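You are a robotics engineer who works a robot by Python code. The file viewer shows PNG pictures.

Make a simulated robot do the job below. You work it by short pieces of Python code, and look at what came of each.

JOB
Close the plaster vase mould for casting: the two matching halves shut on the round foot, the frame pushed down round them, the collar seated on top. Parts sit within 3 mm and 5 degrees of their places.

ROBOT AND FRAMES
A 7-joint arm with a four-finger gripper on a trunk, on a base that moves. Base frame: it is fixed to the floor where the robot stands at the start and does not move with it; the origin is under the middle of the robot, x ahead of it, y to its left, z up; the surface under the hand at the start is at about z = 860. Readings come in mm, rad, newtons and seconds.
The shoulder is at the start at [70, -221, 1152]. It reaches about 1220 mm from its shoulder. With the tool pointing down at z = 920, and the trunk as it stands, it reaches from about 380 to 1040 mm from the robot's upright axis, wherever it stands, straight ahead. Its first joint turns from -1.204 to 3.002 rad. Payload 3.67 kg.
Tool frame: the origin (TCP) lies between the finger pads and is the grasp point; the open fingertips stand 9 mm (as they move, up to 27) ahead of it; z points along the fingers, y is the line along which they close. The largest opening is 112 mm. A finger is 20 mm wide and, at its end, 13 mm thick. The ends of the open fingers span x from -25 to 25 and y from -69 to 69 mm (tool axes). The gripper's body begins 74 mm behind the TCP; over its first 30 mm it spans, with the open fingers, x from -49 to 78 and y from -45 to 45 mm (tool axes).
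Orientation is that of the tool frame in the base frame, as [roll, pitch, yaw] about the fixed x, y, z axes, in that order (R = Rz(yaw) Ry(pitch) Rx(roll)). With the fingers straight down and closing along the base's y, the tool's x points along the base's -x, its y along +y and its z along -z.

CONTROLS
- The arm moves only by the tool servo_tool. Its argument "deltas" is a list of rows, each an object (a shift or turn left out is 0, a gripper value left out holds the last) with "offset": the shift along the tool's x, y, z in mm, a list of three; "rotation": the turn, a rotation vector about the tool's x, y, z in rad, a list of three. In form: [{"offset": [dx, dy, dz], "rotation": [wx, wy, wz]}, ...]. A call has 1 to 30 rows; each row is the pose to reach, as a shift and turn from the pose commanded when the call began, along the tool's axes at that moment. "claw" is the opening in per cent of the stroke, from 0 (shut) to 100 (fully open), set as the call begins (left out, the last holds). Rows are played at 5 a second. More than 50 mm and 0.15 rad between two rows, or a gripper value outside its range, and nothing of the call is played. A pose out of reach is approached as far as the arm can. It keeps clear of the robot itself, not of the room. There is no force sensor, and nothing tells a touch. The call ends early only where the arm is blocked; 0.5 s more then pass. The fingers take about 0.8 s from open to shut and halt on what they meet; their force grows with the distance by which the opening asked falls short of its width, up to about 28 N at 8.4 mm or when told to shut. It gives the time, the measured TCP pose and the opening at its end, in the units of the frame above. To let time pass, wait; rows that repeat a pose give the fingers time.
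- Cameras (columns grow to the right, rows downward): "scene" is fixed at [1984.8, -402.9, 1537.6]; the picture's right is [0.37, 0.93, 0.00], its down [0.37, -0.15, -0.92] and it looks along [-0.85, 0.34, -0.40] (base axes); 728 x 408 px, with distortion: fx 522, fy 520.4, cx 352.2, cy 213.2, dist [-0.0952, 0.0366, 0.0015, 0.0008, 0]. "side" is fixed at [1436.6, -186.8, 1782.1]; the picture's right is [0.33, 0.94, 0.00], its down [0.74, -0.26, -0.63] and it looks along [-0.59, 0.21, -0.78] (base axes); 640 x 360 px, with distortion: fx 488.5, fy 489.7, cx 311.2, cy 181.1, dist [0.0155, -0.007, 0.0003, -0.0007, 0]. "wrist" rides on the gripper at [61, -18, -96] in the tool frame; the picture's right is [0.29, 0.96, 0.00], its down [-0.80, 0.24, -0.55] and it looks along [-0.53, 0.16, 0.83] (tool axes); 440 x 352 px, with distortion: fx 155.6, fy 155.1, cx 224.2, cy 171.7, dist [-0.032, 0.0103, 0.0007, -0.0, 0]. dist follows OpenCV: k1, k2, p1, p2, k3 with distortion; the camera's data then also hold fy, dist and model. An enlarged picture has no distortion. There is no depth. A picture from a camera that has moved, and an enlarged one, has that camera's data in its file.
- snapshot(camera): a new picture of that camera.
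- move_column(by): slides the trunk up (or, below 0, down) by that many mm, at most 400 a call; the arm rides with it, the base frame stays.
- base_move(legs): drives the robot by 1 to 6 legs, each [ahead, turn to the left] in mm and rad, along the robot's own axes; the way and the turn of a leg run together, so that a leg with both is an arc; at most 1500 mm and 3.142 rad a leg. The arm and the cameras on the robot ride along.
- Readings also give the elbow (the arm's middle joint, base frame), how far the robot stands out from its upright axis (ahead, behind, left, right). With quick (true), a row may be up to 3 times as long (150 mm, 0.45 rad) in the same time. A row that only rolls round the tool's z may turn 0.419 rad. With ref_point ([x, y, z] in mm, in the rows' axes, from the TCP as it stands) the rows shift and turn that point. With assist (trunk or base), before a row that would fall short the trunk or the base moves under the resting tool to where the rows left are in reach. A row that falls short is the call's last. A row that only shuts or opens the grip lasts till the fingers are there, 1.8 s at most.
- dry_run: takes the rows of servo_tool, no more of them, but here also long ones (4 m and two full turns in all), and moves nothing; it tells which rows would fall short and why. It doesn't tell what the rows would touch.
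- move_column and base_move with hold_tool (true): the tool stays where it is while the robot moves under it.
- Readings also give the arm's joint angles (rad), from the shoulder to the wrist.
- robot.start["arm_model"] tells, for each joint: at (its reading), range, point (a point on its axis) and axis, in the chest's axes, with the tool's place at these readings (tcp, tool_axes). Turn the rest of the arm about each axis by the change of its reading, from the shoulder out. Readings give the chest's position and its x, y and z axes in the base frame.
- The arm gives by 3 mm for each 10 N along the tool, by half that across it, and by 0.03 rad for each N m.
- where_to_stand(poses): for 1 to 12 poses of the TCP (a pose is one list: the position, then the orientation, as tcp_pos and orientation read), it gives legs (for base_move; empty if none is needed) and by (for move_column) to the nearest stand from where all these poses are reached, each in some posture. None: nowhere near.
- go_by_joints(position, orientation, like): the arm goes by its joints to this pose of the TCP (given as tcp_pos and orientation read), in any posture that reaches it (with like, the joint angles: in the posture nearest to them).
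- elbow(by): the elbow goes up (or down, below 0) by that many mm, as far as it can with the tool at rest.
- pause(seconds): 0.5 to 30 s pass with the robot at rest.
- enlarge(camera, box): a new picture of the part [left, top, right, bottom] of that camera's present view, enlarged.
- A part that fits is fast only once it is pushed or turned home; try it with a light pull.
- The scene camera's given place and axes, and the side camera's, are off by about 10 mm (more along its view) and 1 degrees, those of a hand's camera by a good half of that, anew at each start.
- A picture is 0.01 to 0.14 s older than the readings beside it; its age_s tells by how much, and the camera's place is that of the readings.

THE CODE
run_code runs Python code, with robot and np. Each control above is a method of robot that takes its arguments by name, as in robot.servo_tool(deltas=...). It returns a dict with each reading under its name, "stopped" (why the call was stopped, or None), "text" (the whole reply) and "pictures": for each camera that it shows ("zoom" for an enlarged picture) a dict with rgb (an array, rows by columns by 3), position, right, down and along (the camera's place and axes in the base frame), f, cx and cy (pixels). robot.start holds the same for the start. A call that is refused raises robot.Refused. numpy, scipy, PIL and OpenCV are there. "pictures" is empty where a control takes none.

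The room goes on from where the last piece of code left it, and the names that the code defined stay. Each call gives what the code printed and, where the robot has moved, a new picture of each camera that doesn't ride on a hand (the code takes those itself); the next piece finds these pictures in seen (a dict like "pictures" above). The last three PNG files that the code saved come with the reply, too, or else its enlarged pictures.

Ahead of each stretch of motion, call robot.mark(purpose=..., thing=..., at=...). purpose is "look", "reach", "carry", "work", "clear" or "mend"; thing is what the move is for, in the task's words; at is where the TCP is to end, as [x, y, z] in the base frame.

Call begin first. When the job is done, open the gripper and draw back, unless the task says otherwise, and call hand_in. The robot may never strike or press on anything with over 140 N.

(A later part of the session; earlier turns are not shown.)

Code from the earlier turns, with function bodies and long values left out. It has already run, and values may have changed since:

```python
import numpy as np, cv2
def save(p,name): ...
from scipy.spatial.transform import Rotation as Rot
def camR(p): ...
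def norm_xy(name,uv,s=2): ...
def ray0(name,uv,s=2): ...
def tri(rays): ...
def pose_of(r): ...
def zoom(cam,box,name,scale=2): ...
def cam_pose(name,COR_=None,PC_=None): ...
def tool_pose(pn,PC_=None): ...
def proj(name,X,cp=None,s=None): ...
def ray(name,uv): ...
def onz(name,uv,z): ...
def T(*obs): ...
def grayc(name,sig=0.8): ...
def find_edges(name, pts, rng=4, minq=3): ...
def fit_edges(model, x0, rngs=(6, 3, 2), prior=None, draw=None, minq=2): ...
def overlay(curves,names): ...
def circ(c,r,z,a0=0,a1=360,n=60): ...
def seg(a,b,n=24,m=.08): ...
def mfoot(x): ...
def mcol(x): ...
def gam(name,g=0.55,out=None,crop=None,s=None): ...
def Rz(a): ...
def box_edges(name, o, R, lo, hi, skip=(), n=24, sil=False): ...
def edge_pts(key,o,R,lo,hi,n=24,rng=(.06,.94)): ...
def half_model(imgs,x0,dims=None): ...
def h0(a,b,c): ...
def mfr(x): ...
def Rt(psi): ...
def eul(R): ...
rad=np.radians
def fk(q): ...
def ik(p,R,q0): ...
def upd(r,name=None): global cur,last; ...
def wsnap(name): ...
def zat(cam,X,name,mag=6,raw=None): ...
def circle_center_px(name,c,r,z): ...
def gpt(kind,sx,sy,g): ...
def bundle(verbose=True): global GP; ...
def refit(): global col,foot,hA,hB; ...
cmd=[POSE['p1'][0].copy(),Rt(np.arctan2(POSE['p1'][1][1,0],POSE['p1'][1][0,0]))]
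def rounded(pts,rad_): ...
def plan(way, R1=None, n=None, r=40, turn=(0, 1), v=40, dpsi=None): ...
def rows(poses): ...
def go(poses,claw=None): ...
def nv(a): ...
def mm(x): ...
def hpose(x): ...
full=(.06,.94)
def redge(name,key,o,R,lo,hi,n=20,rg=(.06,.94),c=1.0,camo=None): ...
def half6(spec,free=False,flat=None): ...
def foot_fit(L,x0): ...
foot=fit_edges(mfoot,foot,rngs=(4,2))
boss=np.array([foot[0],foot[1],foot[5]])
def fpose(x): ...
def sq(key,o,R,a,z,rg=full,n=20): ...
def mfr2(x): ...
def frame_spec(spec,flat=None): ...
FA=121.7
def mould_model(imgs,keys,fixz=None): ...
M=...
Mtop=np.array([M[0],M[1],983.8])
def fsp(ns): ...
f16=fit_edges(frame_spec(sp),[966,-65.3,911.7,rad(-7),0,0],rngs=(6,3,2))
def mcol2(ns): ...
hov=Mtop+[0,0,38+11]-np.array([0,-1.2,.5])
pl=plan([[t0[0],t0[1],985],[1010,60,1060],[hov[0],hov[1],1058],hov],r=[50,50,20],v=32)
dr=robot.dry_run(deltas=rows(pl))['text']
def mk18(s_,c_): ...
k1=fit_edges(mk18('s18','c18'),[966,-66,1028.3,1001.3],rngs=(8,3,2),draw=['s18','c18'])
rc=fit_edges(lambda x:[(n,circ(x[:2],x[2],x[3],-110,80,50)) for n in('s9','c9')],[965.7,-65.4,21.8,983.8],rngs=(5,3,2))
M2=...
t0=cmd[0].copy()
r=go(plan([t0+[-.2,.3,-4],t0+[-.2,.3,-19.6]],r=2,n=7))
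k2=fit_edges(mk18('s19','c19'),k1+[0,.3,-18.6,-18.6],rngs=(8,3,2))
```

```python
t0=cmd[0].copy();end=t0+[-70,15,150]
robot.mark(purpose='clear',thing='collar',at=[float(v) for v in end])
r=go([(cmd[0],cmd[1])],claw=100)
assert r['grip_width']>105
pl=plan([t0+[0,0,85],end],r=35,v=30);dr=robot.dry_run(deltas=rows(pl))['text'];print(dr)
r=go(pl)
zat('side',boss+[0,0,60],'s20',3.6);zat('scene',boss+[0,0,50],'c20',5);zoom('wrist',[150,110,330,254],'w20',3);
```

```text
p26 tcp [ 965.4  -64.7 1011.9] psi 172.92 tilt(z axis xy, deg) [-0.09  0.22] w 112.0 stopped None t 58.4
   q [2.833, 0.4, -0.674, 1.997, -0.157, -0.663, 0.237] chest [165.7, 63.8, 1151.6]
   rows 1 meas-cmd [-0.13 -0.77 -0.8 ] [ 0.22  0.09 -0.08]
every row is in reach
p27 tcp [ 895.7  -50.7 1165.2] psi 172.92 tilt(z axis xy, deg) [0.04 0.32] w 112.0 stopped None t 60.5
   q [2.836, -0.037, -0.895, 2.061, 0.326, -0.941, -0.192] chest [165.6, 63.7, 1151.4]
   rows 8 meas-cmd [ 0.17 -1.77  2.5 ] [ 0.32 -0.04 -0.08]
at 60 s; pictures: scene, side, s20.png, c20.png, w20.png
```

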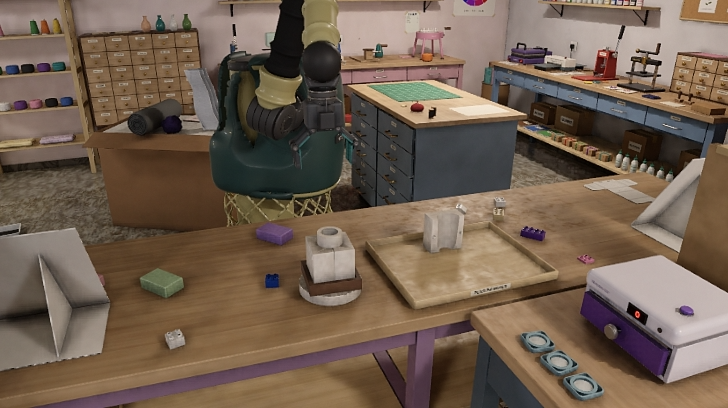

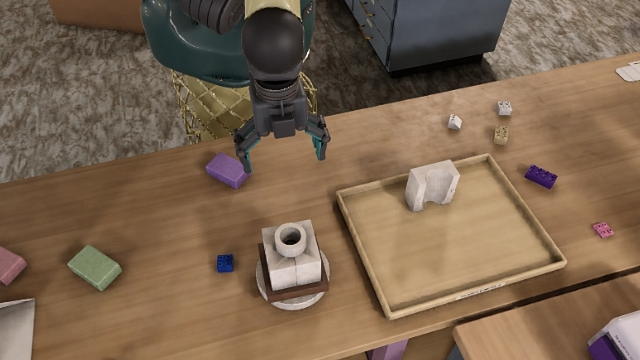

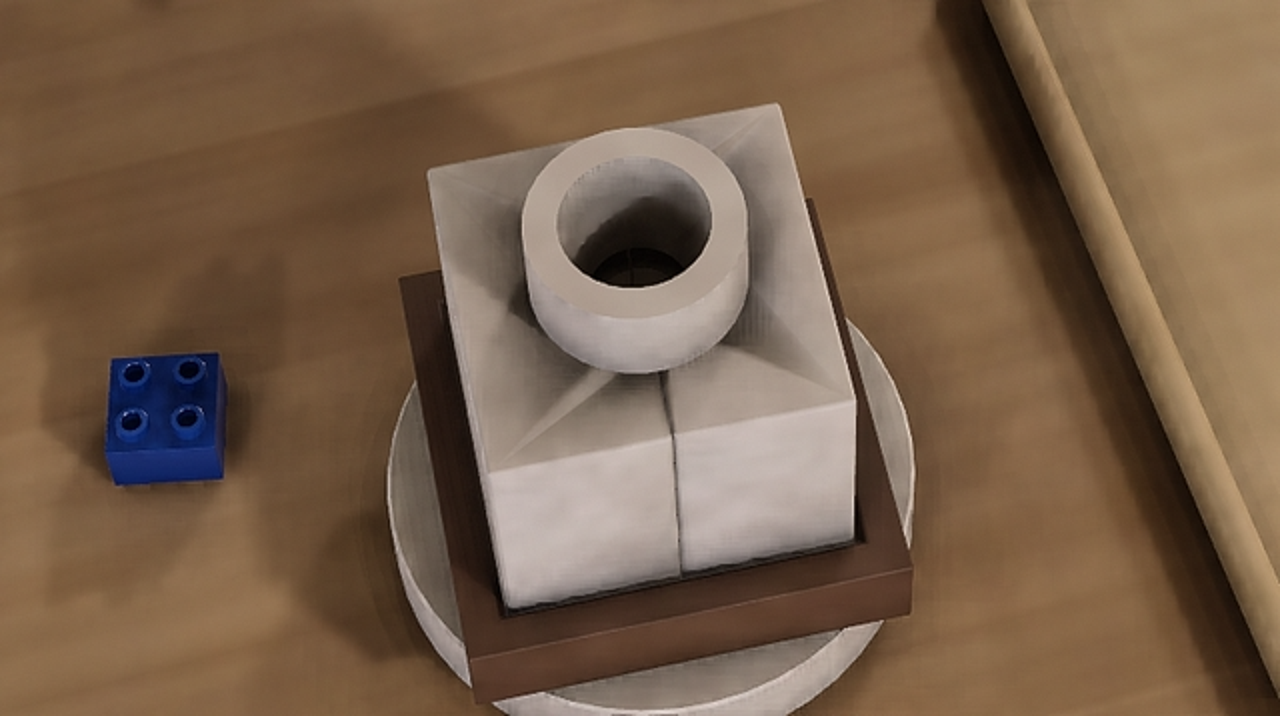

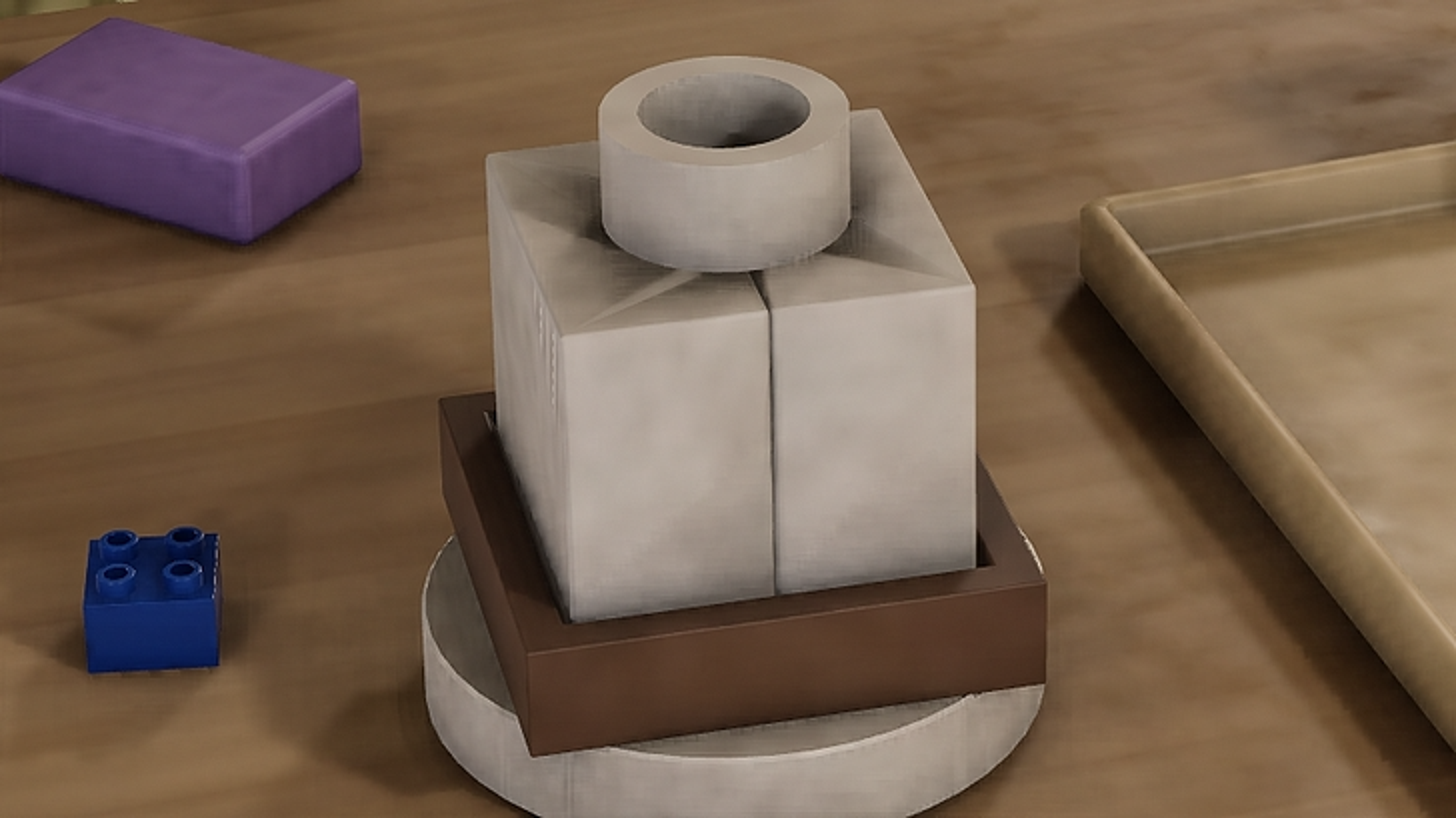

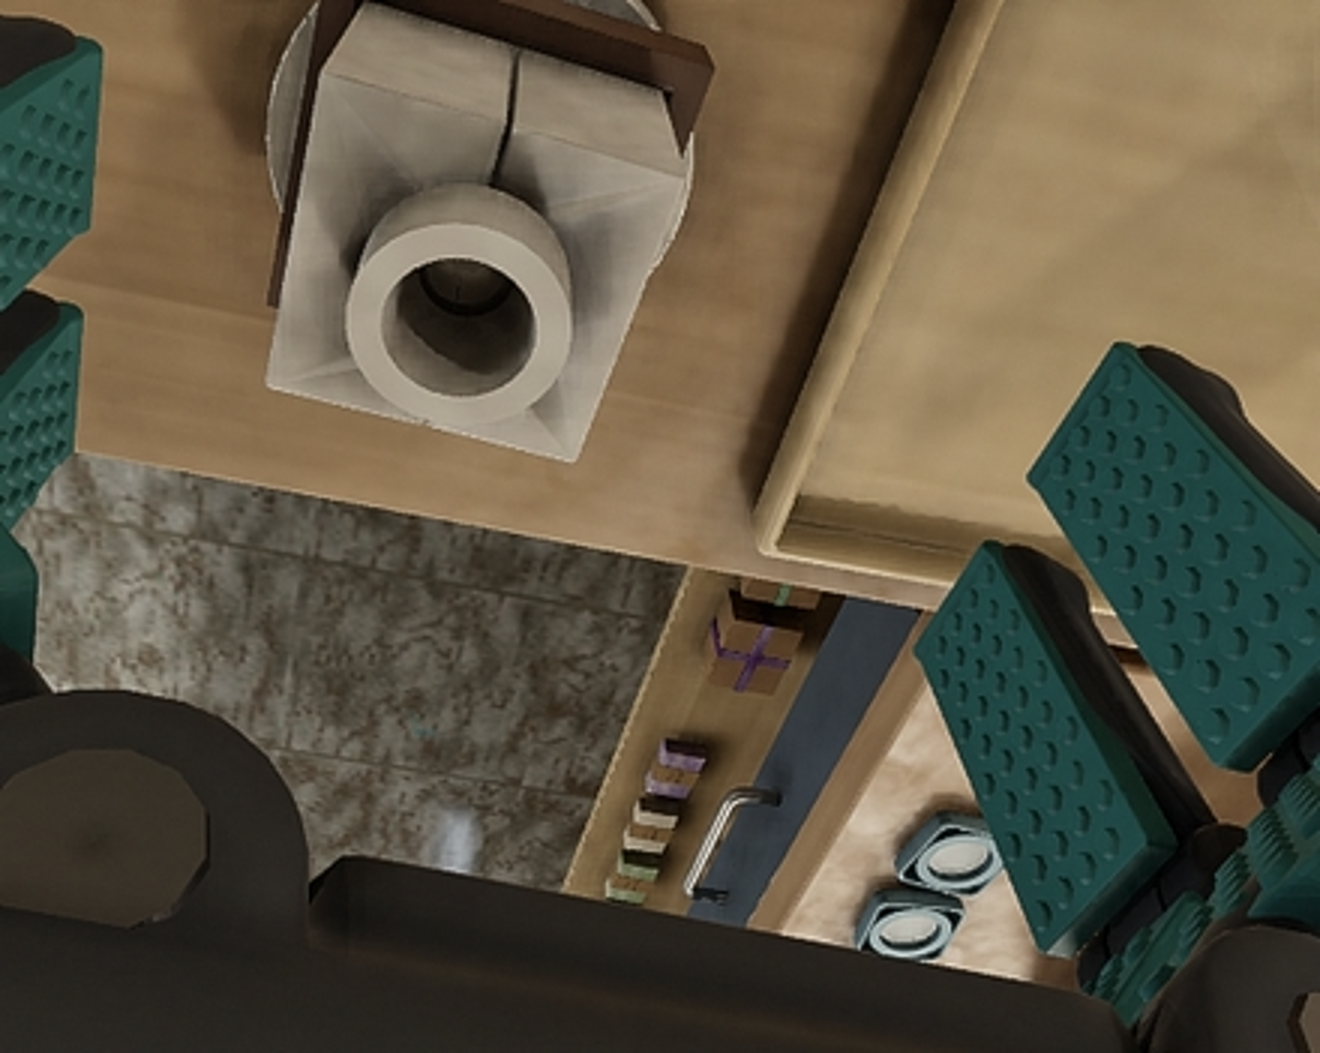

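```python
ff=foot_fit([('s20','0',-50,5),('c20','0',-95,-40),('c20','0',15,55),('s20','t',-130,-75),('s20','t',60,105),('c20','e',-35,20),('s20','e',-35,15)],foot[:2])
F0=np.r_[ff,foot[5]]
ns=('s20','c20');DIM4=(95.0,47.8,99.8,19.3)
spA=[(n,k,rg) for n in ns for k,rg in[((0,0,1),full),((0,1,1),(.03,.45)),((2,0,1),(.5,.95))]]+[('s20',(1,0,1),full),('w20',(1,0,1),full),('w20',(0,0,1),(.03,.6))]
spB=[(n,k,rg) for n in ns for k,rg in[((0,1,1),full),((2,0,1),(.35,.95)),((1,0,1),full)]]+[('s20',(0,0,1),(.03,.5)),('w20',(1,0,1),full),('w20',(0,1,1),(.03,.6))]
for nm,sp_,y in(('peg half',spA,83),('socket half',spB,263)):
    h=fit_edges(half6(sp_),[*F0,rad(y),0,0],rngs=(6,3,2));print(nm,'offset',h[:3]-F0,'yaw/tilt',np.degrees(h[3:]))
sp=[(n,k,FA,z,rg) for n in ns for k,z,rg in[('+x',0,full),('+x',-28,full),('-x',0,(.01,.08))]]+[('s20','-y',FA,0,full),('s20','+y',FA,0,(.5,.95)),('c20','-y',FA,-28,full)]
f=fit_edges(frame_spec(sp),f16,rngs=(6,3,2));print('frame offset',f[:3]-[0,0,28]-F0,np.degrees(f[3:]))
def mk6(x):
    R=Rot.from_rotvec([x[3],x[4],0]).as_matrix();c=lambda r,a0,a1,z=0:x[:3]+circ((0,0),r,z,a0,a1,40)@R.T
    return [(n,c(19.9,0,360)) for n in('s20','c20','w20')]+[(n,c(28.9,110,215)) for n in ns]+[(n,c(28.9,-70,35,-27)) for n in ns]
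k=fit_edges(mk6,[965,-65,1011,0,0],rngs=(6,3,2));print('collar offset',k[:3]-[0,0,127]-F0,np.degrees(k[3:]))
```

```text
fit [965.41 -65.25] med 0.17 n 95
fit [965.55 -65.95 884.2    1.45  -0.    -0.  ] med 0.24 n 164
peg half offset [ 0.14 -0.71  0.56] yaw/tilt [83.27 -0.05 -0.2 ]
fit [965.45 -64.78 884.12   4.58   0.    -0.  ] med 0.24 n 176
socket half offset [0.04 0.47 0.48] yaw/tilt [262.48   0.02  -0.22]
fit [965.28 -65.23 911.49  -0.12   0.    -0.  ] med 0.23 n 178
frame offset [-0.13  0.02 -0.16] [-6.95  0.05 -0.16]
fit [ 964.28  -64.75 1010.88    0.      0.  ] med 0.01 n 275
collar offset [-1.13  0.49  0.24] [0.02 0.  ]
at 60 s; pictures: none, as the robot has not moved
```

Request:
hand_in()

```text
Handed in.
```

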